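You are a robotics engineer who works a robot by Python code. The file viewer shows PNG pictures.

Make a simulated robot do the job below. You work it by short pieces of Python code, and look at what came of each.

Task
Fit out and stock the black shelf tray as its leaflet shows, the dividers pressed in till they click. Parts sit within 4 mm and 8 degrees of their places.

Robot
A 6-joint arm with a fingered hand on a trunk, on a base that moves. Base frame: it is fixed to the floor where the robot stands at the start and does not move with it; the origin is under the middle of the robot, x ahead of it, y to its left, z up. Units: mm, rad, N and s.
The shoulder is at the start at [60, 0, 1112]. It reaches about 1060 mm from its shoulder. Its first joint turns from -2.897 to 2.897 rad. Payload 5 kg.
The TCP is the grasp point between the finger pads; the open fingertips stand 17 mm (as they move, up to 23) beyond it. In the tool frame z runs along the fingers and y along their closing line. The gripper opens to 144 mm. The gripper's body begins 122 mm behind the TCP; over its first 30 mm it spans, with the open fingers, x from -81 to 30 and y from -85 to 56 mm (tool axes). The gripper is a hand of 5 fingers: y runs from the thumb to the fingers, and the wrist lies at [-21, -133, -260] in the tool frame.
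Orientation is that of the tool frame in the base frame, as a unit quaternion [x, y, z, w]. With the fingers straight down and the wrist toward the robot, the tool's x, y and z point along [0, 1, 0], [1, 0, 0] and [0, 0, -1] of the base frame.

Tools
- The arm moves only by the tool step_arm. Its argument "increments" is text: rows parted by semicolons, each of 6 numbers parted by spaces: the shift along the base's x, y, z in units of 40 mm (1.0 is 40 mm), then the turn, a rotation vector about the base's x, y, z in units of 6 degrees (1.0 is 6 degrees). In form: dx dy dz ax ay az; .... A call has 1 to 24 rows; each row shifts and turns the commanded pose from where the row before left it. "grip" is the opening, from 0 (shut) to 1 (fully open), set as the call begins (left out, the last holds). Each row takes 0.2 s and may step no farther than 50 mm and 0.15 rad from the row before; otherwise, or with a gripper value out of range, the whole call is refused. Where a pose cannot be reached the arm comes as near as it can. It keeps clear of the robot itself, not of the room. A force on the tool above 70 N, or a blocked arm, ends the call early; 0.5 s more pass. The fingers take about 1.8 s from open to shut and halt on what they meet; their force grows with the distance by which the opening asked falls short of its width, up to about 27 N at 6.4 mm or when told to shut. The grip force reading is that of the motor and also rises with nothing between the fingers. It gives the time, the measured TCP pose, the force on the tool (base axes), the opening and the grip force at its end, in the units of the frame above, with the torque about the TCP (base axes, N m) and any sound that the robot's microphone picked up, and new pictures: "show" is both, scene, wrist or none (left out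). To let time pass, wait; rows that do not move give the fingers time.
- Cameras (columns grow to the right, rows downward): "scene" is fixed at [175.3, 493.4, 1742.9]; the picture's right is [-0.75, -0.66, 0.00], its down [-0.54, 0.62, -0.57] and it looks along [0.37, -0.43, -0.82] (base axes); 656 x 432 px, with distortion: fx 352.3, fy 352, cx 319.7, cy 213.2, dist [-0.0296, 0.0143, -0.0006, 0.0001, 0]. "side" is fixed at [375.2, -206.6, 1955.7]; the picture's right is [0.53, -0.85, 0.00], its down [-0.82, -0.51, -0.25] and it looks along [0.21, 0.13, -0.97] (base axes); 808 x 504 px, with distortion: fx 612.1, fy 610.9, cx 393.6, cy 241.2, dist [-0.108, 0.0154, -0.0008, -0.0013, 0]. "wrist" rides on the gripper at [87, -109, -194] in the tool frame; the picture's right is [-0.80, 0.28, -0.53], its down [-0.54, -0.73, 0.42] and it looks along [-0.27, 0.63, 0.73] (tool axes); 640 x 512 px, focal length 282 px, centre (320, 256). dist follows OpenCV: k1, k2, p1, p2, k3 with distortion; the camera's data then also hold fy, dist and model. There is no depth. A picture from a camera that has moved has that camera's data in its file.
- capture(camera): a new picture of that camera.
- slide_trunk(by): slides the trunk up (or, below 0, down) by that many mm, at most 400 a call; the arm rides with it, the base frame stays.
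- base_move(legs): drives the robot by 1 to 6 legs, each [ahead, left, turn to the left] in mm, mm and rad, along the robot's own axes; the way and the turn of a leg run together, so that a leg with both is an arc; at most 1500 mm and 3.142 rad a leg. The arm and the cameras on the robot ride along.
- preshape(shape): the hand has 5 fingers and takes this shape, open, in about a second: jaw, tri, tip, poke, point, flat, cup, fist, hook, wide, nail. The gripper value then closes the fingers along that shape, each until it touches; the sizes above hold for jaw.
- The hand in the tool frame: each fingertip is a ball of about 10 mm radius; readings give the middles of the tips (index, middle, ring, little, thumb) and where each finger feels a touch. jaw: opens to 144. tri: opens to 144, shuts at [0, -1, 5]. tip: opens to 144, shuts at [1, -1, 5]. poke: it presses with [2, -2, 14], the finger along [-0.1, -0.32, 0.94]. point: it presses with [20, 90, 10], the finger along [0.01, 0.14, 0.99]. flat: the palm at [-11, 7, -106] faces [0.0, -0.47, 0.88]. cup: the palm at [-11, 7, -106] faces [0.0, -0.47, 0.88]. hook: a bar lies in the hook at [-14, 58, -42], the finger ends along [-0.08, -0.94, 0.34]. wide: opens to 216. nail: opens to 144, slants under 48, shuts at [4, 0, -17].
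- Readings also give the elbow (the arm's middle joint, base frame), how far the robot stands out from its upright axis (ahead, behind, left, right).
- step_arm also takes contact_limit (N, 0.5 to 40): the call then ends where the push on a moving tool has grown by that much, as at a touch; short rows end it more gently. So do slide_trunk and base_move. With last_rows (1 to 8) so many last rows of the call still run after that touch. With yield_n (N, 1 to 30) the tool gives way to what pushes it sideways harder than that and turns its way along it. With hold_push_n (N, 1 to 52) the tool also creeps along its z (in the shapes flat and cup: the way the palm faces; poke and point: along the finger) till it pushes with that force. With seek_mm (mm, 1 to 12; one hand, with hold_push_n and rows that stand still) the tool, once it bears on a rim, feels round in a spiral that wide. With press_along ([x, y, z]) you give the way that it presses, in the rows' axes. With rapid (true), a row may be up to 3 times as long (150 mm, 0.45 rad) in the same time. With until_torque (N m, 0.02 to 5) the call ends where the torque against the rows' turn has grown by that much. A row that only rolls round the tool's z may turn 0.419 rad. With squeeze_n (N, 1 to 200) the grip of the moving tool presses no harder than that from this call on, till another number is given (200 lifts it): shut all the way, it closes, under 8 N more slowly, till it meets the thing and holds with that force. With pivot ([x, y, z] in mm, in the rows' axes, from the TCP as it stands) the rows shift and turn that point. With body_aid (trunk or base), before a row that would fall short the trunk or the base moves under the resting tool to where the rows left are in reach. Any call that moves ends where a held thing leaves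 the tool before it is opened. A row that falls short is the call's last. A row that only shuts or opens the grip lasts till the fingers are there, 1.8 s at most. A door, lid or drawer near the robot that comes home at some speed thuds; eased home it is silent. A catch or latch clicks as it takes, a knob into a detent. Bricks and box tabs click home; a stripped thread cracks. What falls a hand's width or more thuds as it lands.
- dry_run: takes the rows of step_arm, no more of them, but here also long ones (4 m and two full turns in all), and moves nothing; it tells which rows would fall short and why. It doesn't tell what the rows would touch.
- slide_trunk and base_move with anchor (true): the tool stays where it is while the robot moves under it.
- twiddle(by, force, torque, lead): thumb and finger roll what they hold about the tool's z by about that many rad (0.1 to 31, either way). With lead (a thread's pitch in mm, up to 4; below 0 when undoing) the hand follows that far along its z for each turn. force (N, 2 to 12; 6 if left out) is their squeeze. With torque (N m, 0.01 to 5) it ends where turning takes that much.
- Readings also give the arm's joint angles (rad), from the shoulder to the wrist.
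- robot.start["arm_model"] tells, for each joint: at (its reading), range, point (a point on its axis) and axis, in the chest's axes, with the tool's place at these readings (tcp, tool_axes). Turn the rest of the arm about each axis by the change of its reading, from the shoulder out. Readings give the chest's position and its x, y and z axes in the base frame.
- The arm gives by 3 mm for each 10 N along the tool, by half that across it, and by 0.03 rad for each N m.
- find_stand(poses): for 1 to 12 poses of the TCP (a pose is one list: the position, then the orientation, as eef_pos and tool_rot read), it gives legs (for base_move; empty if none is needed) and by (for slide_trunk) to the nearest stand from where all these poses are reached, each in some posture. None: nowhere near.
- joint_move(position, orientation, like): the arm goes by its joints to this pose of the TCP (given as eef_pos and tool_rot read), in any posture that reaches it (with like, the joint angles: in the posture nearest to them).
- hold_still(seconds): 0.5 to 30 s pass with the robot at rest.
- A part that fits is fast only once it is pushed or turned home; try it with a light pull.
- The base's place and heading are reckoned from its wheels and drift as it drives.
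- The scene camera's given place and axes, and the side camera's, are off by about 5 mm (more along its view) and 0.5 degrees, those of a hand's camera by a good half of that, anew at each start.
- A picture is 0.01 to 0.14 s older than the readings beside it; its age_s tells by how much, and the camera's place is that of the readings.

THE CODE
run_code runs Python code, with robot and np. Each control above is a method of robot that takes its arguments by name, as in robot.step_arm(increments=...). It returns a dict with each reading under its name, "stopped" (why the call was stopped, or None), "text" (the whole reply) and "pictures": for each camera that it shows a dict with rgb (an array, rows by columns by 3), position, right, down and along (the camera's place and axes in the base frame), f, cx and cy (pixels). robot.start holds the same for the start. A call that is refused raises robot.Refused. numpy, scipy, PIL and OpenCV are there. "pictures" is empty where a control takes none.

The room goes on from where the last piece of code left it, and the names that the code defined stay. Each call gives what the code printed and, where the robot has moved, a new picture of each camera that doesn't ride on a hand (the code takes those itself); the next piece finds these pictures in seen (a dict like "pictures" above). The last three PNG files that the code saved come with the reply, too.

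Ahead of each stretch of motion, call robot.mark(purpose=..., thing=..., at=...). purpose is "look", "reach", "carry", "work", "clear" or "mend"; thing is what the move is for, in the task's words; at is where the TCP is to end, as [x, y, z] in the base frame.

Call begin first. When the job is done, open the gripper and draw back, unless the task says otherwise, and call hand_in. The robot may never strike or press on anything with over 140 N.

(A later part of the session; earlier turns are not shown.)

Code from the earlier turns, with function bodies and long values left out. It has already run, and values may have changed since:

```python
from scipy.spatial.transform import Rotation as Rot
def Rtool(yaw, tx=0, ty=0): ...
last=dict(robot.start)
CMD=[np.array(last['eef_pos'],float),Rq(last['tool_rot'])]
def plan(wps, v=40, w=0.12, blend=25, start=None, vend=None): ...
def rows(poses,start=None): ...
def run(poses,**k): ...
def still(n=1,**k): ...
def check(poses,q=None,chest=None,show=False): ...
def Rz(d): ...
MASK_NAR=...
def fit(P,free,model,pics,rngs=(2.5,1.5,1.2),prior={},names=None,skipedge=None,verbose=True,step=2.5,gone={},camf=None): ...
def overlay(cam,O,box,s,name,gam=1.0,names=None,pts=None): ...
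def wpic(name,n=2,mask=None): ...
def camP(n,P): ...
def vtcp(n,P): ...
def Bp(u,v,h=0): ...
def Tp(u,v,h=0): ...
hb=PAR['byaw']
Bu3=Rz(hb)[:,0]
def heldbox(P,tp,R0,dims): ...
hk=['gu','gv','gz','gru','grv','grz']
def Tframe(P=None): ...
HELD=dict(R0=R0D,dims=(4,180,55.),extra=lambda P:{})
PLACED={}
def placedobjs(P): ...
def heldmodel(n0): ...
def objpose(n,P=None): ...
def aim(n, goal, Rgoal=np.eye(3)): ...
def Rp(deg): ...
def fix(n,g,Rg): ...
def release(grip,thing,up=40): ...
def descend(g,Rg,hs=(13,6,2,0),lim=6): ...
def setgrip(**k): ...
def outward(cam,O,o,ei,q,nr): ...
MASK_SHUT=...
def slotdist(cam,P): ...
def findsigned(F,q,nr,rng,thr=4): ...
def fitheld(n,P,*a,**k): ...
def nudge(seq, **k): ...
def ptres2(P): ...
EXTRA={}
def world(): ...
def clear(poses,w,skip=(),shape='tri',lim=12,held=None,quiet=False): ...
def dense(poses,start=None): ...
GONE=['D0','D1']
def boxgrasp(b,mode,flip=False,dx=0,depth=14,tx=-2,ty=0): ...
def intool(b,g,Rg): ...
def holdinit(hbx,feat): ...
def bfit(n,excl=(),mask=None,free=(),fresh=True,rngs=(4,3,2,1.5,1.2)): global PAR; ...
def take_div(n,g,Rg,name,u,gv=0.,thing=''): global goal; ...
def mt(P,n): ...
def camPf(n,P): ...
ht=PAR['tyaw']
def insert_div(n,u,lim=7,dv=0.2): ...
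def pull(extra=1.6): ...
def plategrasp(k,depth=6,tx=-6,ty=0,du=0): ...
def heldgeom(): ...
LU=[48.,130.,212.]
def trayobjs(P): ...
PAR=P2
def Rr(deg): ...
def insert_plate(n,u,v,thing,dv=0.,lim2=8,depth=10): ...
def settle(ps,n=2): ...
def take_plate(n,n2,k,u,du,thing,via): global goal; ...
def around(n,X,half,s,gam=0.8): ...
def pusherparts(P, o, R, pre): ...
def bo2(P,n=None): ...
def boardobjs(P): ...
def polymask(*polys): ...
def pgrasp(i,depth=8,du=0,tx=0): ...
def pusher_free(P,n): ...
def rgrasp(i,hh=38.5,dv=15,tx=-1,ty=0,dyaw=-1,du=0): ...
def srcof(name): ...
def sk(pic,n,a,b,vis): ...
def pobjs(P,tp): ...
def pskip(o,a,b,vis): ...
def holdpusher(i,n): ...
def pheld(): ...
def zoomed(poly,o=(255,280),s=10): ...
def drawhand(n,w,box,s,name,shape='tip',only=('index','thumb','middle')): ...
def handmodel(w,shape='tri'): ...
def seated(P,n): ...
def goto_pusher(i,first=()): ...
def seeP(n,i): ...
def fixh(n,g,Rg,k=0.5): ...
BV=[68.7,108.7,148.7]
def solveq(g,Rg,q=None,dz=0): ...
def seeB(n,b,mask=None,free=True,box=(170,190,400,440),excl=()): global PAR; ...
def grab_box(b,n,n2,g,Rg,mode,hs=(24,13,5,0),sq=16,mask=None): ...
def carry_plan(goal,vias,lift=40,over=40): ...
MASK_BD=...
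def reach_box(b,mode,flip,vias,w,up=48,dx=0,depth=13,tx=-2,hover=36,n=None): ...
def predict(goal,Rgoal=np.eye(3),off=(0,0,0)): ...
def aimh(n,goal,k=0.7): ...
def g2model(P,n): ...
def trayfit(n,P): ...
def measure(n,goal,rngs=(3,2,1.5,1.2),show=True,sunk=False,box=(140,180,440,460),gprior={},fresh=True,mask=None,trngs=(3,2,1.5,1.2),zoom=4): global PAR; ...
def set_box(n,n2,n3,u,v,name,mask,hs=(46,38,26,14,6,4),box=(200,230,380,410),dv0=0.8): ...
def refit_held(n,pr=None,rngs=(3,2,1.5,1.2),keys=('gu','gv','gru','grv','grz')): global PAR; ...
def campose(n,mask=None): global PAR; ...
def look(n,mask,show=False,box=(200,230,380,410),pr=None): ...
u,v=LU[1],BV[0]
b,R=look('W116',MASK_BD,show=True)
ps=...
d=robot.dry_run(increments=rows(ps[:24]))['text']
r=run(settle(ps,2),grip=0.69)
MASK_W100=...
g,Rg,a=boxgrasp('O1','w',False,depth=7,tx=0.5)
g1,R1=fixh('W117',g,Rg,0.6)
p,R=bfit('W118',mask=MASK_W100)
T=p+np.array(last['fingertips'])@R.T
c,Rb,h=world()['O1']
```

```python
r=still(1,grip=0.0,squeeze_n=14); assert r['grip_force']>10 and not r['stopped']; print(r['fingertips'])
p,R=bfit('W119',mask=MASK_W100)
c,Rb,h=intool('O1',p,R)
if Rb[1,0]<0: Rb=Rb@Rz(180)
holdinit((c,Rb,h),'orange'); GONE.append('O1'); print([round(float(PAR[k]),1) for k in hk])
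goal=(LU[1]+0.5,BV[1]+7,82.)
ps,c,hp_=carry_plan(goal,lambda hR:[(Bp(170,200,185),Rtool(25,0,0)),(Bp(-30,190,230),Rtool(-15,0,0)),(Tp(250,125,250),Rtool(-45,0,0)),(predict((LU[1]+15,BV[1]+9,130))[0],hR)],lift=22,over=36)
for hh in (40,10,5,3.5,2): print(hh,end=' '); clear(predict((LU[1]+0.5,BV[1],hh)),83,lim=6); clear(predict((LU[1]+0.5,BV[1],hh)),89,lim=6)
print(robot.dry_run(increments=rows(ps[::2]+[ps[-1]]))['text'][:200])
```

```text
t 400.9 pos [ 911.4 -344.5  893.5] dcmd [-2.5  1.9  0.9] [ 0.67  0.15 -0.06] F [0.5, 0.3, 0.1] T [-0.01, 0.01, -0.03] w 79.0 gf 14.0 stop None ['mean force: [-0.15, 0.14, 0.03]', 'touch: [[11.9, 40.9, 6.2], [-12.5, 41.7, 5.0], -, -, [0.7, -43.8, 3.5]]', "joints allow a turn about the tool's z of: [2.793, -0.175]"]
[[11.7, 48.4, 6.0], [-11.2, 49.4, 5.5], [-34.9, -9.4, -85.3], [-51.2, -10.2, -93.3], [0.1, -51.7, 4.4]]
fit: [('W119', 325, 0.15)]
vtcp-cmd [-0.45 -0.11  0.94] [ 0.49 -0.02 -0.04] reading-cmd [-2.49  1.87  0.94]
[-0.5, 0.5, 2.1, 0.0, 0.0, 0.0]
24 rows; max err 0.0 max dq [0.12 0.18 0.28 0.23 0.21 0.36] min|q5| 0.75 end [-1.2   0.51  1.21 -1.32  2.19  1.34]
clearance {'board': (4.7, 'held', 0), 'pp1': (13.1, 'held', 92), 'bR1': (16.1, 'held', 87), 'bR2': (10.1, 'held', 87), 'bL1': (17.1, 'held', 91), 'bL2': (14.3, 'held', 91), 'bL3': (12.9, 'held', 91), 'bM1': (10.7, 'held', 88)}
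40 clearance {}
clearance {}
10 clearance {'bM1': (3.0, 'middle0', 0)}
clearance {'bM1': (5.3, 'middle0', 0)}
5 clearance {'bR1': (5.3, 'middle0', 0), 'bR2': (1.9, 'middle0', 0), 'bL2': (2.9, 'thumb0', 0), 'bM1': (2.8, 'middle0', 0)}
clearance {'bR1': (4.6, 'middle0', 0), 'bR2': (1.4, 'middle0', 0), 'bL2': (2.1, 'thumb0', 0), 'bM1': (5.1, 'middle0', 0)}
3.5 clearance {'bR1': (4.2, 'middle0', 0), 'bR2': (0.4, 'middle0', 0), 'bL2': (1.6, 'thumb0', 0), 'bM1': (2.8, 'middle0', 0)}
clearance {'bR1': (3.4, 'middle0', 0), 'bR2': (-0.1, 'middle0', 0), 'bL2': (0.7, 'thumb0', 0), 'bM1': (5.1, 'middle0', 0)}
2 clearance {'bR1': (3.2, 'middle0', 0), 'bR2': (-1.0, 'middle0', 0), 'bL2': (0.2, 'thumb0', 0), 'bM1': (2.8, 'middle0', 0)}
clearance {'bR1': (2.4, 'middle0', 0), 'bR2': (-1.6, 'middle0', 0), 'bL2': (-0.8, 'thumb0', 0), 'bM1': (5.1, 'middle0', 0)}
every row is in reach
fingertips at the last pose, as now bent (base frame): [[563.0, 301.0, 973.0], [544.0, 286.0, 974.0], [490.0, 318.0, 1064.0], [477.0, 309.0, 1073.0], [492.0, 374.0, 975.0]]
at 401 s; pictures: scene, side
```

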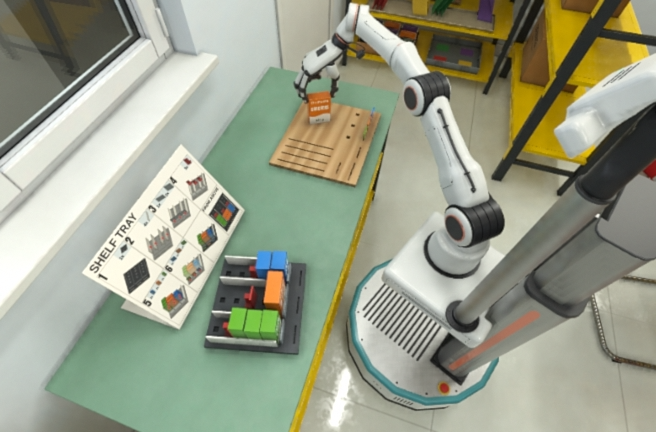

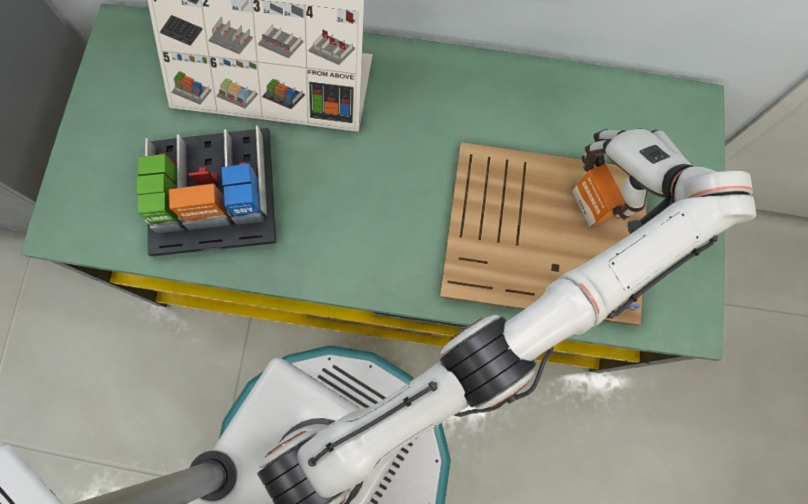

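```python
robot.mark(purpose='carry',thing='orange box',at=list(predict((LU[1],BV[1],4))[0]))
r=run(ps[:2]); assert not r['stopped'] and r['grip_force']>10
wpic('W120',2,MASK_W100); P_=dict(PAR)
PAR=fit(PAR,['gz','gu','gv','gru','grv'],lambda P,n:{'held':heldbox(P,vtcp('W120',P),HELD['R0'],HELD['dims'])},['W120'],rngs=(3,2,1.2),step=1.5,prior=dict(gu=(-1.2,0.15),gz=(None,2),gv=(None,1),gru=(None,2),grv=(None,2)))
print([round(float(PAR[k]),1) for k in hk]); assert PAR['gz']>0
r=run(settle(ps[2:],2))
campose('W121',MASK_W100); b,R=refit_held('W121')
overlay(camP('W121',PAR),heldmodel('W121')(PAR,0),(160,220,400,440),5,'a.png',0.6)
```

```text
t 401.8 pos [ 906.8 -339.3  915.1] dcmd [-3.4  2.5 -0.8] [0.24 0.05 0.15] F [0.4, 0.0, -1.7] T [0.0, 0.01, -0.02] w 78.5 gf 14.0 stop None ['touch: [[12.3, 40.8, 5.9], [-11.8, 41.4, 5.0], -, -, [0.2, -44.1, 4.3]]', "joints allow a turn about the tool's z of: [2.793, -0.175]"]
fit: [('W120', 237, 0.25)]
[0.1, -0.3, 0.1, 0.1, 0.2, 0.0]
t 407.4 pos [523.7 333.1 976.9] dcmd [-1.4  2.3 -1.2] [-0.12  0.02  0.05] F [-0.9, -0.6, -1.6] T [0.0, -0.02, -0.01] w 78.4 gf 14.1 stop None ['mean force: [0.05, 0.25, -1.84]', 'touch: [[12.3, 40.2, 4.6], [-11.5, 41.2, 5.4], -, -, [-0.3, -43.9, 4.4]]', "joints allow a turn about the tool's z of: [0.349, -3.84]"]
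fit: [('W121', 875, 0.12)]
vtcp-cmd [-1.95  2.33 -0.5 ]
fit: [('W121', 296, 0.23)]
W121 grip [-0.13, -0.42, 0.15, 0.17, 0.27, -0.12] bottom [127.07 115.06  80.02] rot [ 0.05  0.18 -0.01]
at 407 s; pictures: scene, side, a.png
```

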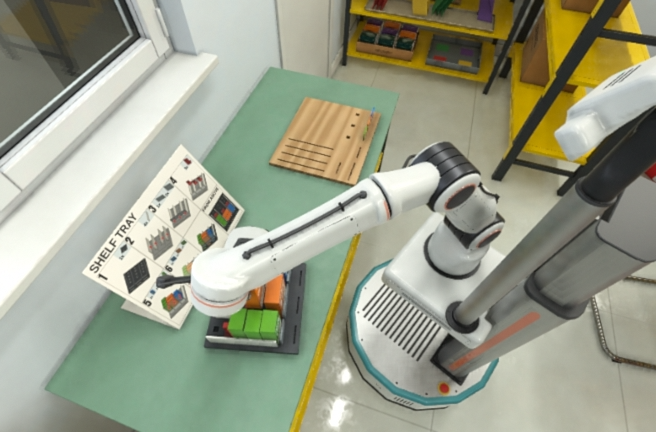

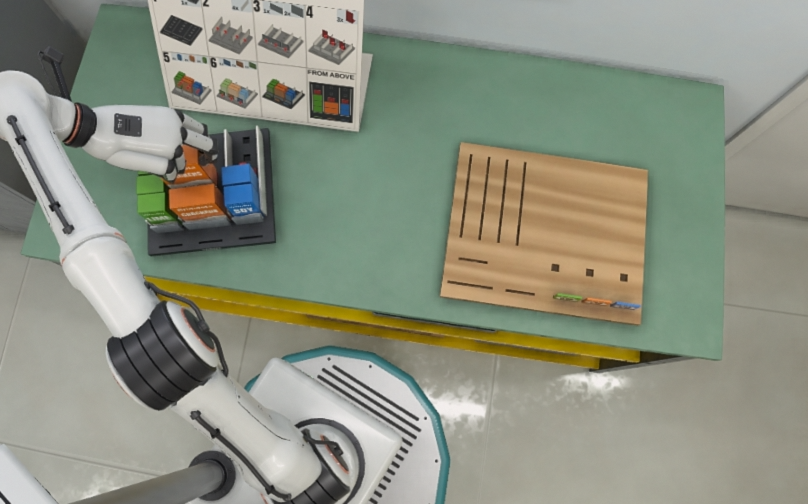

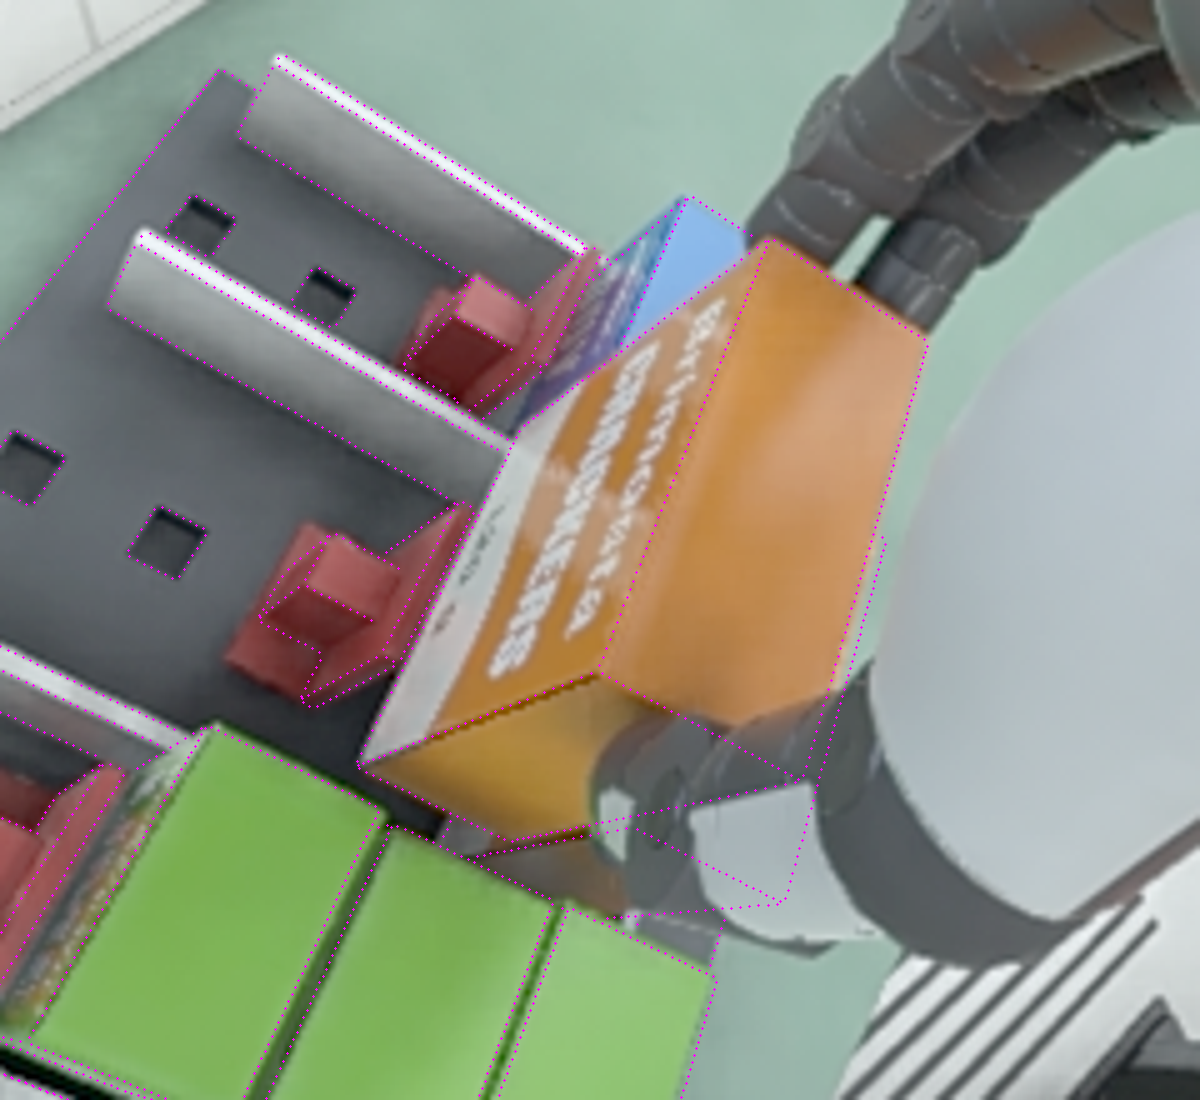

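```python
setgrip(gu=-1.3,gv=0.45,gz=2.1); b,R=refit_held('W121')
u,v=LU[1]+0.3,BV[1]+0.2
r=run([aimh('W121',(u,v+dv,h)) for dv,h in ((3,78),(1.5,73),(1.2,62),(1.2,52),(1.2,50))],contact_limit=2.5); assert not r['stopped']
b,R=look('W122',MASK_W100); assert abs(b[0]-u)<3.5 and abs(b[1]-v)<4
r=run([aimh('W122',(u,v+0.8,h)) for h in (44,34,24,15,10)],contact_limit=2.5); assert not r['stopped']
b,R=look('W123',MASK_W100,show=True,box=(200,220,390,430))
```

```text
fit: [('W121', 295, 0.2)]
W121 grip [-0.97, 0.44, 2.1, -0.07, 0.08, -0.25] bottom [126.63 115.43  81.97] rot [-0.19 -0.01 -0.14]
t 409.3 pos [520.4 325.6 947. ] dcmd [-1.9  0.5  1. ] [-0.06 -0.01 -0.1 ] F [0.0, 0.5, -1.3] T [0.02, 0.02, 0.03] w 78.4 gf 14.3 stop None ['touch: [[11.7, 41.0, 6.2], [-12.1, 41.1, 5.9], -, -, [0.2, -44.4, 3.9]]', "joints allow a turn about the tool's z of: [0.698, -1.745]"]
fit: [('W122', 956, 0.16)]
vtcp-cmd [-1.51  0.6   0.47]
fit: [('W122', 264, 0.2)]
W122 grip [-0.87, 0.81, 2.1, 0.52, 0.08, -0.51] bottom [131.4  111.27  50.84] rot [ 0.75 -0.13 -0.39]
t 411.3 pos [518.6 328.4 905.1] dcmd [-2.7  2.5 -0.2] [ 0.04 -0.29  0.02] F [0.7, 0.1, -2.1] T [0.01, 0.02, -0.03] w 79.0 gf 14.0 stop None ['touch: [[11.8, 40.8, 5.6], [-11.7, 41.5, 6.7], -, -, [0.1, -43.8, 5.3]]', "joints allow a turn about the tool's z of: [0.873, -1.745]"]
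fit: [('W123', 1051, 0.13)]
vtcp-cmd [-2.32  2.07 -0.15]
fit: [('W123', 183, 0.15)]
W123 grip [-1.0, 0.7, 2.1, 0.43, -0.32, -0.2] bottom [129.21 109.77   9.53] rot [ 0.09 -0.54  0.36]
at 411 s; pictures: scene, side, a.png
```

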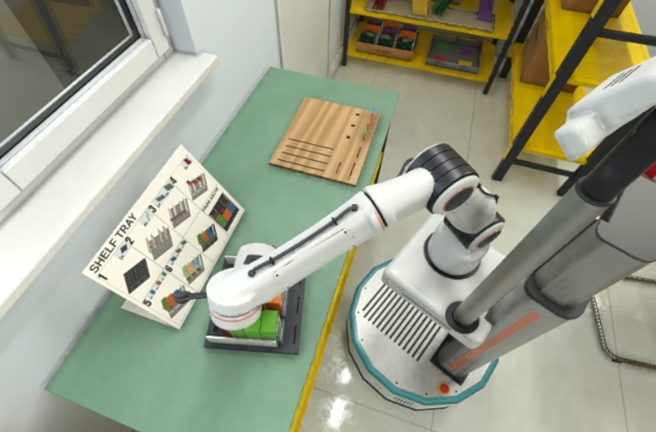

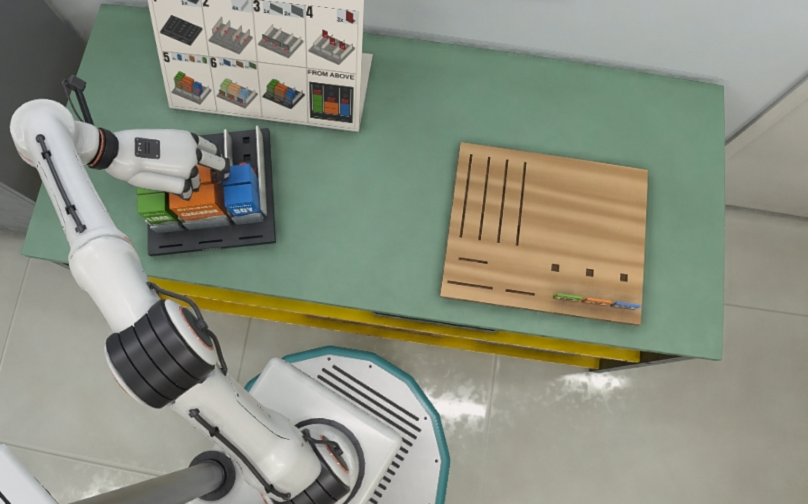

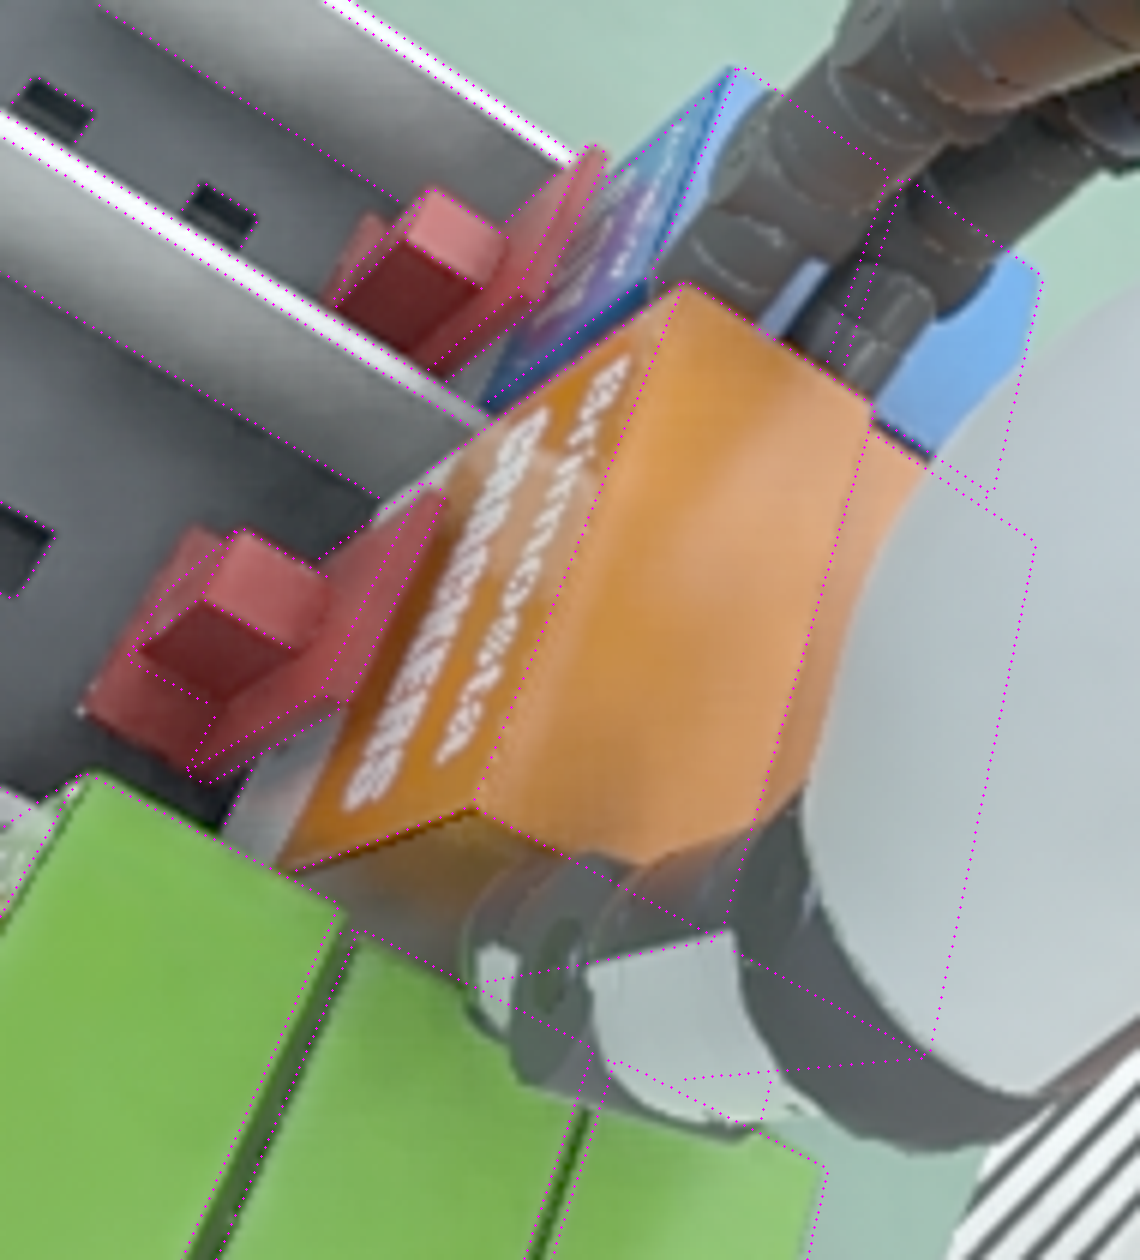

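```python
setgrip(grv=0.,gru=0.3)
r=run([aim('W123',(u,v,h)) for h in (7,5.2,4.2,4.2)],contact_limit=1.5)
b,R=look('W124',MASK_W100,pr=dict(gu=(None,.15),gv=(None,.3),gru=(None,.2),grv=(None,.05),grz=(None,.5)))
clear(vtcp('W124',PAR),89,lim=6)
```

```text
t 412.3 pos [520.7 325.6 899.4] dcmd [-1.4  1.9 -0.6] [ 0.11 -0.17 -0.25] F [0.3, 0.3, -1.3] T [-0.02, 0.04, -0.01] w 79.0 gf 13.8 stop None ['touch: [[12.4, 41.6, 6.1], [-11.9, 41.8, 5.3], -, -, [-0.1, -43.2, 4.9]]', "joints allow a turn about the tool's z of: [0.873, -1.571]"]
fit: [('W124', 1060, 0.14)]
vtcp-cmd [-1.58  0.94  0.37]
fit: [('W124', 190, 0.15)]
W124 grip [-1.03, 0.81, 2.1, 0.41, -0.09, -0.18] bottom [131.09 109.07   4.72] rot [ 0.08  0.26 -0.04]
clearance {'bR1': (4.0, 'middle0', 0), 'bR2': (0.8, 'index0', 0), 'bL2': (2.6, 'thumb0', 0)}
at 412 s; pictures: scene, side
```

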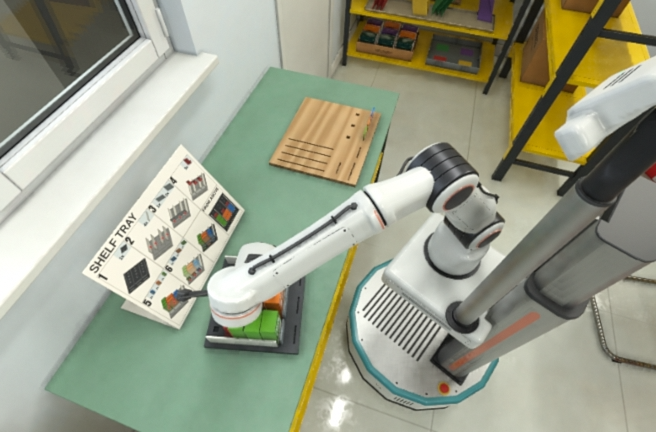

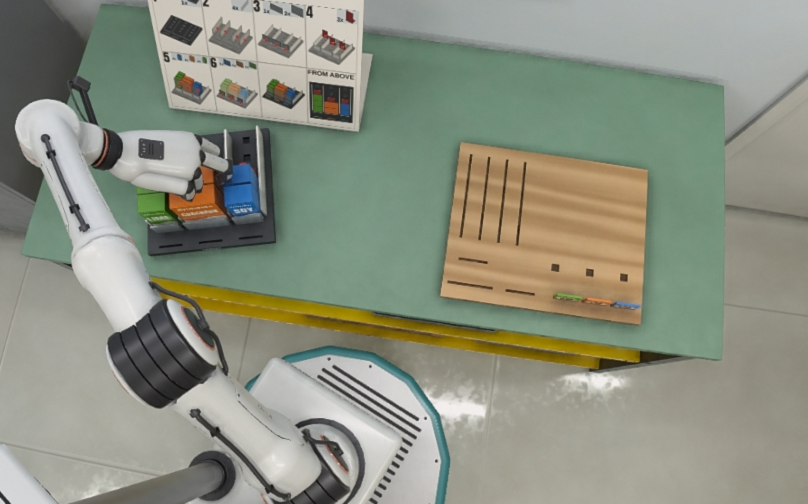

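```python
r=release(0.64,'orange box',up=45)
PLACED['bM2']=(b[0],b[1],*HELD['dims'])
def campose_free(n,mask=None,fresh=True):
    global PAR
    if fresh: wpic(n,4,mask)
    ek=[f'e{n}_{i}' for i in range(6)]; P=dict(PAR); m=lambda P,n:{**trayobjs(P),**placedobjs(P)}
    for k in ek: P[k]=0.
    pr={k:(0,0.5 if i<3 else 1.0) for i,k in enumerate(ek)}
    big=[k for k in trayobjs(P) if k!='tray']+[k for k in PLACED if k[:2] in('pd','pf')]
    P=fit(P,ek,m,[n],rngs=(3,2),step=2,prior={k:(0,s*0.4) for k,(m_,s) in pr.items()},names=big,verbose=False)
    PAR=fit(P,ek,m,[n],rngs=(1.5,1.2),step=2,prior=pr,names=big+['tray'],verbose=True,skipedge=lambda pic,o,a,b,vis:o=='tray' and a[2]==-1 and b[2]==-1)
def boxfit(pics,names):
    P=dict(PAR)
    for k in names: P.update({k+'u':PLACED[k][0],k+'v':PLACED[k][1],k+'a':0.})
    def m(P,n):
        O={**trayobjs(P),**placedobjs(P)}; o,R=Tframe(P)
        for k in names:
            w,d,h=PLACED[k][2:]; O[k]=(o+R@np.array([P[k+'u'],P[k+'v'],h/2]),R@Rz(P[k+'a']),np.array([w,d,h])/2)
        return O
    fr=[k+s for k in names for s in 'uva']
    P=fit(P,fr,m,pics,rngs=(2.5,1.5,1.2),names=names,step=1.5,prior={k:(None,2) for k in fr},skipedge=lambda pic,o,a,b,vis:a[2]==-1 and b[2]==-1)
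    print({k:[round(float(P[k+s]),1) for s in 'uva'] for k in names}); return P,m
campose_free('W125',MASK_W100)
P,m=boxfit(['W125'],['bM2','bL3','bR2'])
overlay(camP('W125',P),m(P,0),(200,220,390,430),6,'a.png',0.6)
```

```text
t 413.8 pos [520.9 325.2 899.9] dcmd [-1.2  1.5 -0.1] [ 0.11 -0.17 -0.25] F [0.4, 0.4, 1.3] T [-0.03, -0.02, 0.0] w 94.1 gf 0.1 stop None ['mean force: [-0.33, 0.2, 0.06]', 'touch: [-, [-18.1, 55.9, 16.7], -, -, -]', "joints allow a turn about the tool's z of: [0.873, -1.571]"]
fit: [('W125', 1068, 0.15)]
fit: [('W125', 369, 0.25)]
{'bM2': [131.1, 109.2, 1.4], 'bL3': [48.2, 148.7, -0.3], 'bR2': [212.2, 107.7, 0.2]}
at 414 s; pictures: scene, side, a.png
```

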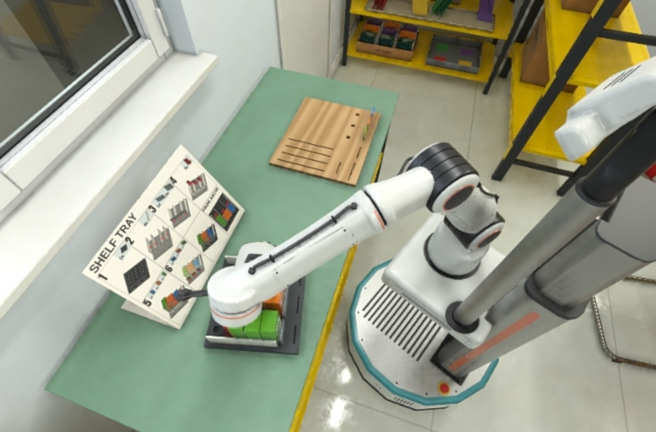

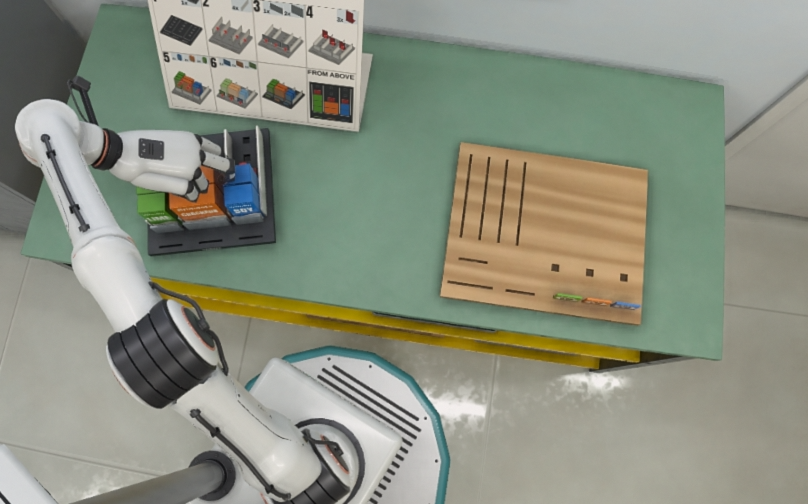

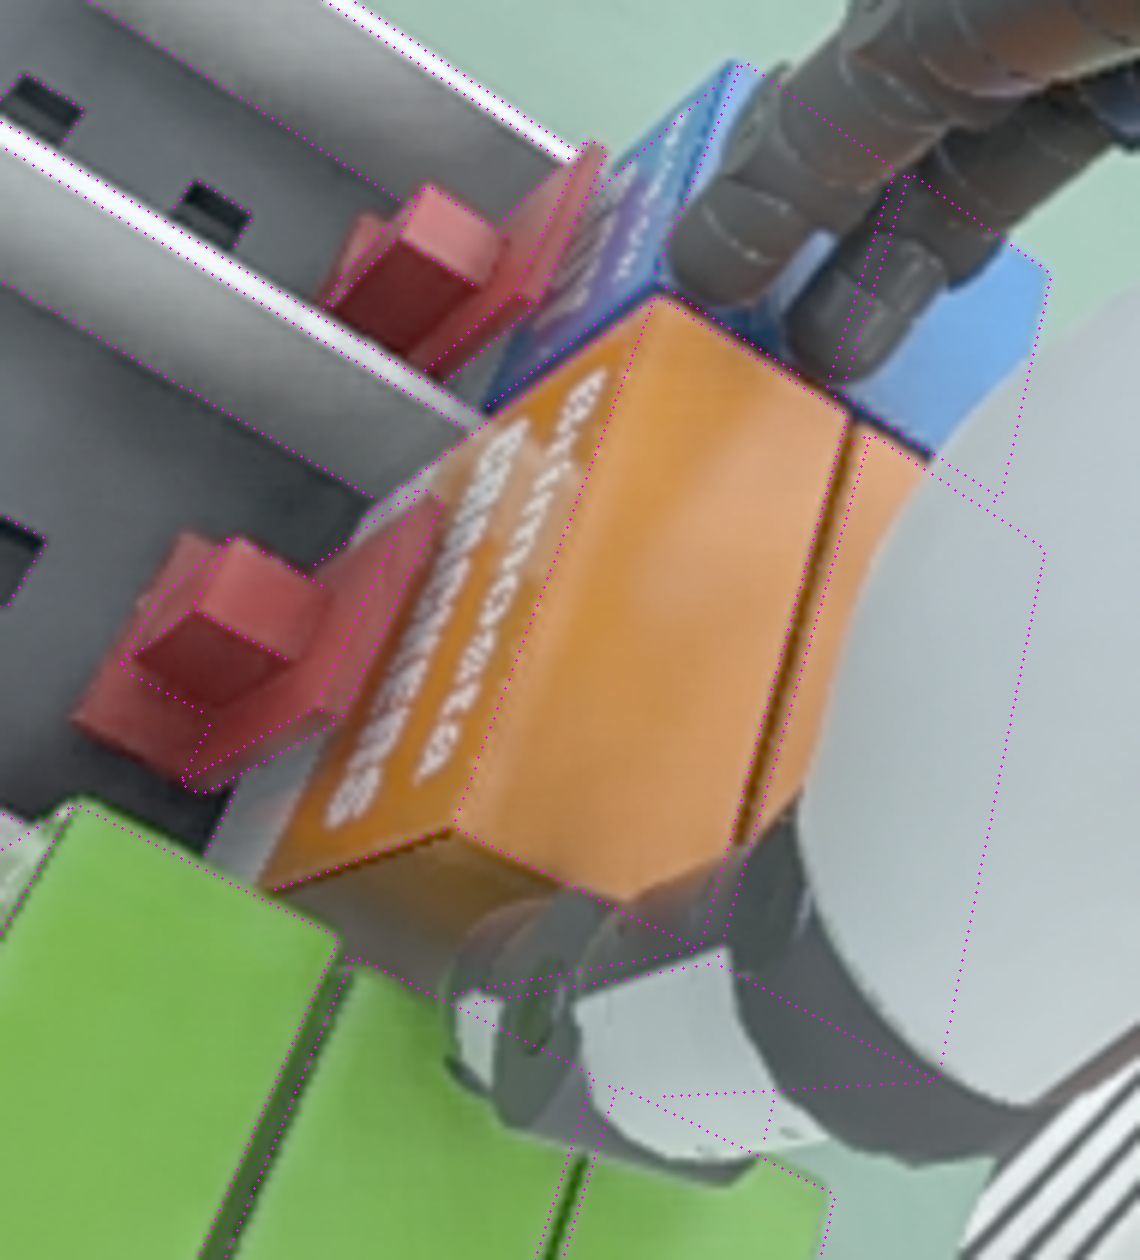

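```python
PLACED['bM2']=(131.1,109.2,*PLACED['bM2'][2:]); PLACED['bL3']=(48.2,149.0,*PLACED['bL3'][2:])
LV=PAR['lv']; print(LV,PAR['ll'],PAR['lw'],PAR['Lw'],PAR['Lt'],PAR['Lh'])
EXTRA['bench']=(np.array([700,0,761-50.]),Rz(hb),np.array([900,900,50.]))
def Rlean(yaw,tx,ty): # lean sideways (about the closing line) first, then tip about the label's length
    return Rtool(yaw)@Rot.from_euler('x',tx,degrees=True).as_matrix()@Rot.from_euler('y',ty,degrees=True).as_matrix()
for lane in (0,1,2):
    res=[]
    for tx in (-4,-8,-11):
        for ty in range(-70,71,10):
            for du in (-18,-9,0,9,18):
                Rg=Rlean(ht+90,tx,ty); g=Tp(LU[lane]+du,LV,34.3-6)-Rg@np.array([0.4,0.5,4.7])
                c=clear([(g+[0,0,h],Rg) for h in (0,10,25)],7,shape='tip',quiet=True); res.append((c,tx,ty,du))
    for tx in (-4,-8,-11): print(lane,sorted([r_ for r_ in res if r_[1]==tx])[::-1][:3])
# end pinch
for lane in (0,1,2):
    for ty in (0,12,25):
        Rg=Rtool(ht-1,-1,ty); g=Tp(LU[lane],LV,34.3-7)-Rg@np.array([0.4,0.,4.7]); print(lane,ty,solveq(g,Rg)[0],end=' '); clear([(g+[0,0,h],Rg) for h in (0,10,25,50,90)],56,shape='tip',lim=25)
```

```text
12.94523179303659 48.62814453549447 4.267298143006194 48.0 4.0 34.28965482156533
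0 [(-3.3, -4, -70, -18), (-3.8, -4, -60, -18), (-4.2, -4, -30, -18)]
0 [(-2.3, -8, -30, -18), (-2.5, -8, -20, -18), (-3.3, -8, -60, -18)]
0 [(-0.9, -11, -30, -18), (-1.1, -11, -20, -18), (-2.1, -11, -40, -18)]
1 [(-12.0, -4, -30, -18), (-13.2, -4, -50, -9), (-13.3, -4, -40, -9)]
1 [(-10.2, -8, -30, -18), (-10.6, -8, -40, -18), (-10.9, -8, 50, 18)]
1 [(-7.6, -11, 50, 18), (-8.2, -11, -30, -18), (-8.5, -11, -40, -18)]
2 [(-3.8, -4, 40, 18), (-4.1, -4, 70, 18), (-4.7, -4, 50, 18)]
2 [(-1.8, -8, 40, 18), (-3.0, -8, 50, 18), (-3.5, -8, 70, 18)]
2 [(-0.3, -11, 40, 18), (-1.6, -11, 50, 18), (-2.6, -11, 60, 18)]
0 0 [-1.41  0.56  1.57 -1.04  1.84  1.91] clearance {'tray': (16.0, 'thumb0', 0), 'pf0': (20.1, 'thumb0', 0), 'pf1': (18.8, 'index0', 0), 'bL1': (18.2, 'index2', 0), 'bM1': (9.4, 'index2', 0)}
0 12 [-1.48  0.48  1.72 -1.08  1.68  2.21] clearance {'tray': (15.9, 'thumb0', 0), 'pf0': (20.1, 'thumb0', 0), 'pf1': (20.4, 'index0', 0)}
0 25 [-1.56  0.43  1.86 -1.18  1.56  2.55] clearance {'tray': (15.8, 'thumb0', 0), 'pf0': (20.2, 'thumb0', 1), 'pf1': (20.5, 'index0', 1)}
1 0 [-1.3   0.43  1.77 -1.03  1.69  1.92] clearance {'tray': (16.0, 'thumb0', 0), 'pf0': (20.7, 'thumb0', 0), 'pf1': (17.8, 'thumb0', 0), 'pf2': (19.9, 'index0', 0), 'bR1': (16.5, 'index2', 0), 'bL1': (20.9, 'thumb2', 0), 'bM1': (9.4, 'index2', 0)}
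1 12 [-1.37  0.35  1.92 -1.08  1.54  2.23] clearance {'tray': (15.9, 'thumb0', 0), 'pf0': (22.0, 'thumb0', 1), 'pf1': (18.3, 'thumb0', 1), 'pf2': (23.2, 'index0', 0), 'bM1': (24.2, 'thumb0', 4)}
1 25 [-1.45  0.3   2.07 -1.2   1.43  2.59] clearance {'tray': (15.8, 'thumb0', 0), 'pf0': (22.0, 'thumb0', 1), 'pf1': (18.3, 'thumb0', 1), 'pf2': (24.5, 'index0', 1), 'bM1': (24.2, 'thumb0', 4)}
2 0 [-1.17  0.32  1.93 -1.04  1.56  1.91] clearance {'tray': (16.0, 'thumb0', 0), 'pf1': (17.8, 'thumb0', 0), 'pf2': (20.1, 'thumb0', 0), 'bR1': (15.8, 'index2', 0), 'bM1': (14.0, 'thumb2', 0)}
2 12 [-1.23  0.23  2.09 -1.11  1.41  2.23] clearance {'tray': (15.9, 'thumb0', 0), 'pf1': (18.3, 'thumb0', 1), 'pf2': (20.1, 'thumb0', 0), 'bM1': (24.2, 'thumb0', 4)}
2 25 [-1.31  0.17  2.24 -1.25  1.3   2.6 ] clearance {'tray': (15.8, 'thumb0', 0), 'pf1': (18.3, 'thumb0', 1), 'pf2': (20.2, 'thumb0', 1), 'bM1': (24.2, 'thumb0', 4)}
at 414 s; pictures: none, as the robot has not moved
```

```python
print({k:round(float(PAR[k]),2) for k in ['Du0','Du1','Du2','Du3','Dv','Dl','Dt','Fu0','Fu1','Fu2','Fl0','Fl1','Lu0','Lu1','Lu2']})
def boardslots(P):
    R=Rz(P['byaw']); o=np.array([P['bx'],P['by'],P['bz']]); O={}
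    def fl(u,v,w,d): return (o+R@np.array([u,v,0.02]),R,np.array([w/2,d/2,0]))
    for i in range(4): O[f'sD{i}']=fl(P[f'Du{i}'],P['Dv'],4.4,P['Dl']+0.6)
    for i in range(3):
        if not (i==2 and P.get('L1moved') and 'L1' not in GONE): O[f'sF{i}']=fl(P[f'Fu{i}'],P[f'Fv{i}'],P[f'Fl{i%2}']+0.6,4.4)
        O[f'sP{i}']=fl(P[f'Pu{i}'],90,14.5,14.5)
        if f'L{i}' in GONE or (i==1 and P.get('L1moved')): O[f'sL{i}']=fl([245,303,361][i],30,48.6,4.4)
    return O
def bmodel(P,n):
    O={k:v for k,v in boardobjs(P).items() if k not in GONE and k!='tray'}; O.update(boardslots(P))
    if HELD.get('on'): O['held']=heldbox(P,vtcp(n,P),HELD['R0'],HELD['dims'])
    return O
def campose_b(n,mask=None,fresh=True,excl=()):
    global PAR
    if fresh: wpic(n,4,mask)
    ek=[f'e{n}_{i}' for i in range(6)]; P=dict(PAR)
    for k in ek: P[k]=0.
    pr={k:(0,0.5 if i<3 else 1.0) for i,k in enumerate(ek)}
    nm=[k for k in bmodel(P,n) if k!='held' and k not in excl]
    P=fit(P,ek,bmodel,[n],rngs=(3,2),step=2,prior={k:(0,s*0.3) for k,(m_,s) in pr.items()},names=nm,verbose=False,skipedge=sk)
    PAR=fit(P,ek,bmodel,[n],rngs=(1.5,1.2),step=2,prior=pr,names=nm,skipedge=sk)
    p,R=vtcp(n,PAR); print('vtcp-cmd',p-CMD[0],np.degrees(Rot.from_matrix(R@CMD[1].T).as_rotvec())); return p,R
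HELD.clear()
g,Rg=plategrasp('L1',depth=7); p0=CMD[0].copy()
robot.mark(purpose='clear',thing='orange box',at=list(p0+[0,0,45]))
ps=plan([(p0+[0,0,48],None),(Tp(300,90,170),Rtool(-35,-2,0)),(Bp(20,70,150),Rtool(-5,-4,0)),(g+[0,0,75]-Bu3*25,Rg),(g+[0,0,50],Rg),(g+[0,0,26],Rg)],v=47,w=0.13,blend=16)
check(ps); D=dense(ps); clear(D[:16],94,lim=10); clear(D[16:],16,lim=20); print([round(p[2]-p0[2]) for p,R in ps[:5]])
clear((g,Rg),16,lim=20)
```

```text
{'Du0': 25.0, 'Du1': 63.0, 'Du2': 101.0, 'Du3': 139.0, 'Dv': 215.0, 'Dl': 180.0, 'Dt': 4.2, 'Fu0': 55.0, 'Fu1': 55.0, 'Fu2': 155.0, 'Fl0': 56.0, 'Fl1': 87.19, 'Lu0': 245.0, 'Lu1': 303.0, 'Lu2': 361.0}
21 rows; max err 0.0 max dq [0.18 0.13 0.15 0.42 0.16 0.58] min|q5| 0.46 end [ 0.76  0.45  1.72  0.68  1.02 -2.03]
clearance {'bR1': (9.3, 'middle0', 0), 'bR2': (6.6, 'index0', 0), 'bL2': (8.2, 'thumb0', 0), 'bM2': (1.8, 'thumb0', 0)}
clearance {'L1': (9.2, 'thumb0', 67)}
[25, 48, 48, 49, 49]
clearance {'board': (10.1, 'thumb0', 0), 'L0': (17.3, 'index0', 0), 'L1': (4.4, 'thumb0', 0), 'L2': (17.1, 'middle0', 0)}
at 414 s; pictures: none, as the robot has not moved
```

```python
ps=plan([(p0+[0,0,50],None),(Tp(310,115,175),Rtool(-38,-2,0)),(Bp(20,140,170),Rtool(-15,-4,0)),(Bp(235,65,125),Rtool(12,-6,0)),(g+[0,0,52],Rg),(g+[0,0,26],Rg)],v=47,w=0.13,blend=16)
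check(ps); D=dense(ps); clear(D[:16],94,lim=10); clear(D[16:],16,lim=20)
r=run(ps[:3])
robot.mark(purpose='reach',thing='orange label',at=list(g))
r=run(settle(ps[3:],2),grip=0.12,squeeze_n=200)
p,R=campose_b('W126',MASK_NAR)
T=p+np.array(last['fingertips'])@R.T; print('tips vs label',(T[[0,1,4]]-Bp(303,30,34.3))@Rz(hb))
overlay(camP('W126',PAR),bmodel(PAR,'W126'),(160,220,400,440),5,'a.png',0.8)
```

```text
21 rows; max err 0.0 max dq [0.16 0.12 0.12 0.42 0.14 0.58] min|q5| 0.45 end [ 0.76  0.45  1.72  0.68  1.02 -2.03]
clearance {'bR1': (9.4, 'middle0', 0), 'bR2': (6.7, 'index0', 0), 'bL2': (8.4, 'thumb0', 0), 'bM2': (1.9, 'thumb0', 0)}
clearance {'L1': (9.2, 'thumb0', 67)}
t 414.9 pos [562.3 273.4 954.3] dcmd [-3.6  2.5  2.8] [0.27 0.37 0.05] F [-0.2, 0.6, 0.3] T [-0.02, -0.01, -0.01] w 94.0 gf 0.1 stop None ["joints allow a turn about the tool's z of: [0.873, -1.571]"]
t 420.0 pos [ 738.1 -446.3  830. ] dcmd [-0.3  1.5  0.1] [ 0.29 -0.06 -0.01] F [0.0, 0.0, -0.4] T [0.01, 0.02, 0.01] w 18.9 gf 0.0 stop None ['mean force: [0.19, -0.4, -0.32]', "joints allow a turn about the tool's z of: [0.698, -1.047]"]
fit: [('W126', 1213, 0.18)]
vtcp-cmd [0.16 0.87 0.86] [0.15 0.03 0.12]
tips vs label [[-12.39  20.73  15.55]
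 [ 11.11  20.12  16.93]
 [ -0.62 -18.56  14.48]]
at 420 s; pictures: scene, side, a.png
```

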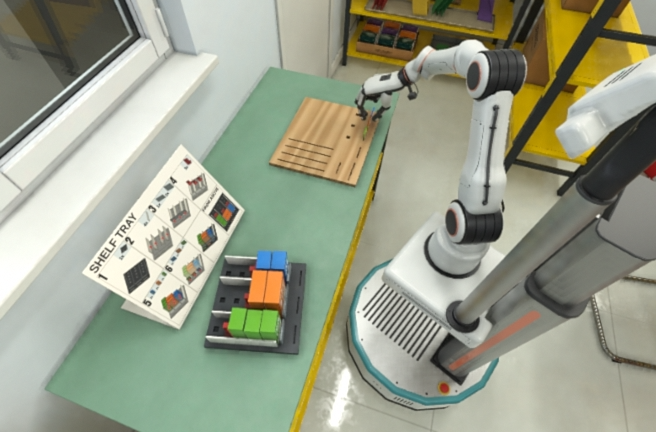

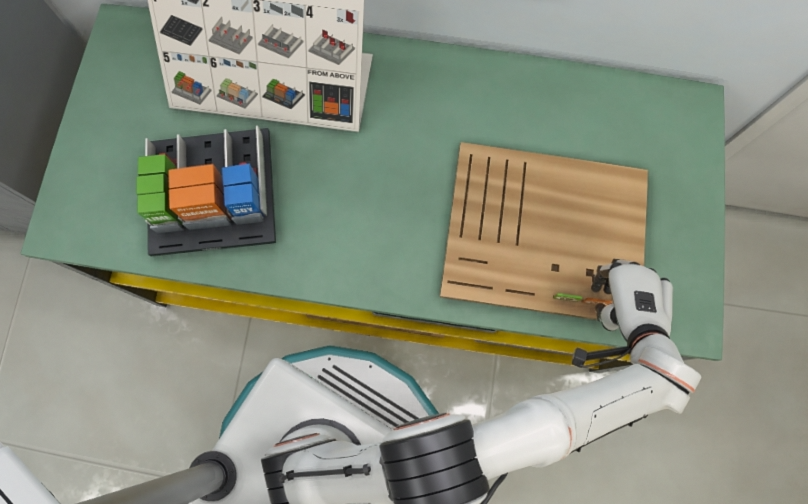

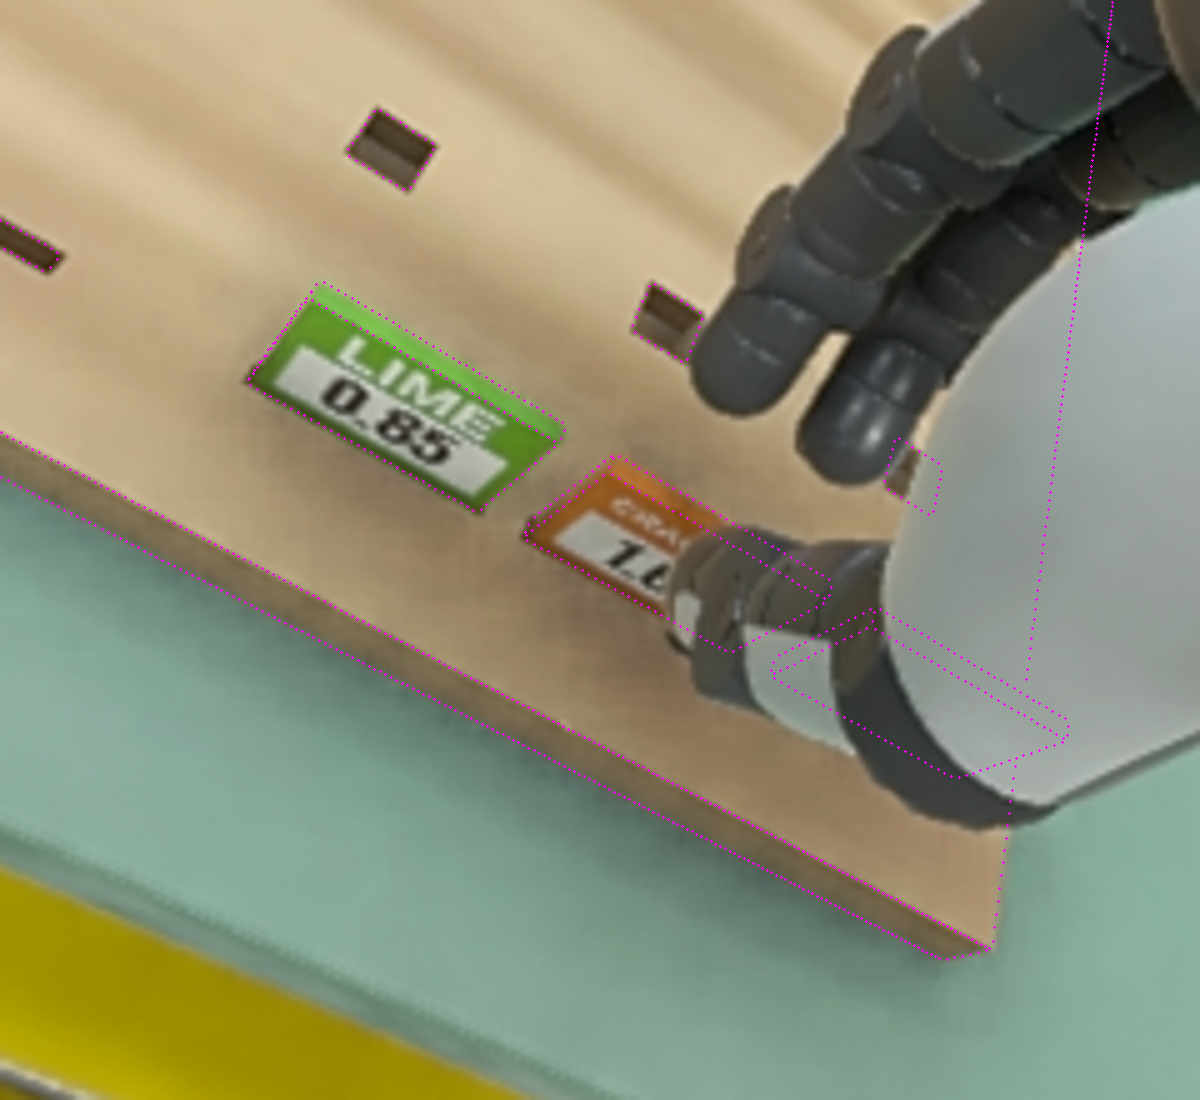

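```python
g,Rg=plategrasp('L1',depth=5,du=2); g1,R1=fixh('W126',g,Rg,0.7); descend(g1,R1,hs=(15,7,2,0),lim=4)
r=still(1,grip=0.0,squeeze_n=20); assert r['grip_force']>12 and not r['stopped']
p,R=campose_b('W127',MASK_SHUT,excl=['L1'])
LH=44.3
c=Bp(303,30,34.3-LH/2); holdinit(((c-p)@R,R.T@Rz(hb),np.array([24,2,LH/2])),'orange'); HELD['on']=True; GONE.append('L1'); print([round(float(PAR[k]),2) for k in hk])
def Bframe(P=None):
    P=P or PAR; return np.array([P['bx'],P['by'],P['bz']]),Rz(P['byaw'])
_TF=Tframe
def onboard(f,*a,**k):
    global Tframe
    Tframe=Bframe
    try: return f(*a,**k)
    finally: Tframe=_TF
hp_,hR=onboard(predict,(155,30,8),Rr(-1.2),off=(0,0.5,0.5))
robot.mark(purpose='carry',thing='orange label',at=list(hp_-[0,0,18]))
p0=CMD[0].copy(); s=(p0+[0,0,11],CMD[1])
ps=[(p0+[0,0,4],CMD[1]),s]+plan([(p0+[0,0,58],None),(hp_+[0,0,42]+Bu3*22,hR),(hp_+[0,0,14],hR),(hp_,hR)],v=40,blend=12,start=s)
check(ps); c=clear(dense(ps)[8:],2,held=heldgeom(),lim=15); assert c>4
r=run(settle(ps,2))
campose_b('W128',MASK_SHUT)
overlay(camP('W128',PAR),bmodel(PAR,'W128'),(250,280,350,370),11,'a.png',0.8)
```

```text
t 421.6 pos [ 738.5 -447.5  805.4] dcmd [-0.6  2.7  0.1] [0.41 0.13 0.1 ] F [-0.3, -0.6, 0.5] T [0.0, 0.01, 0.01] w 18.9 gf 0.0 stop None ["joints allow a turn about the tool's z of: [0.698, -1.047]"]
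t 423.1 pos [ 738.4 -447.6  805.4] dcmd [-0.7  2.6  0.1] [0.41 0.13 0.1 ] F [-1.0, 0.4, 0.6] T [-0.01, 0.01, -0.02] w 1.3 gf 20.0 stop None ['mean force: [0.02, -0.01, 0.08]', 'touch: [[11.6, 0.0, 4.5], [-13.1, 0.5, 4.3], -, -, [0.2, -3.1, 3.9]]', "joints allow a turn about the tool's z of: [0.698, -1.047]"]
fit: [('W127', 1245, 0.19)]
vtcp-cmd [-0.2   1.56  0.66] [0.3  0.07 0.23]
[-1.0, -0.38, 4.94, 0.0, 0.0, 0.0]
9 rows; max err 0.0 max dq [0.04 0.09 0.13 0.09 0.06 0.06] min|q5| 0.80 end [ 0.61  0.13  2.18  0.9   0.8  -2.08]
clearance {'board': (5.6, 'held', 0), 'L0': (5.0, 'held', 5), 'L2': (8.3, 'held', 3)}
t 426.3 pos [ 679.3 -311.2  823.8] dcmd [-1.9  0.8  0.3] [0.28 0.17 0.17] F [-0.2, 0.1, 0.6] T [-0.03, -0.01, -0.02] w 1.1 gf 20.2 stop None ['mean force: [0.21, -0.03, -0.41]', 'touch: [[11.6, -0.6, 5.8], [-13.0, 0.9, 4.0], -, -, [-0.5, -3.2, 4.0]]', "joints allow a turn about the tool's z of: [0.698, -1.222]"]
fit: [('W128', 1034, 0.14)]
vtcp-cmd [-0.05 -0.66  0.42] [0.06 0.08 0.2 ]
at 426 s; pictures: scene, side, a.png
```

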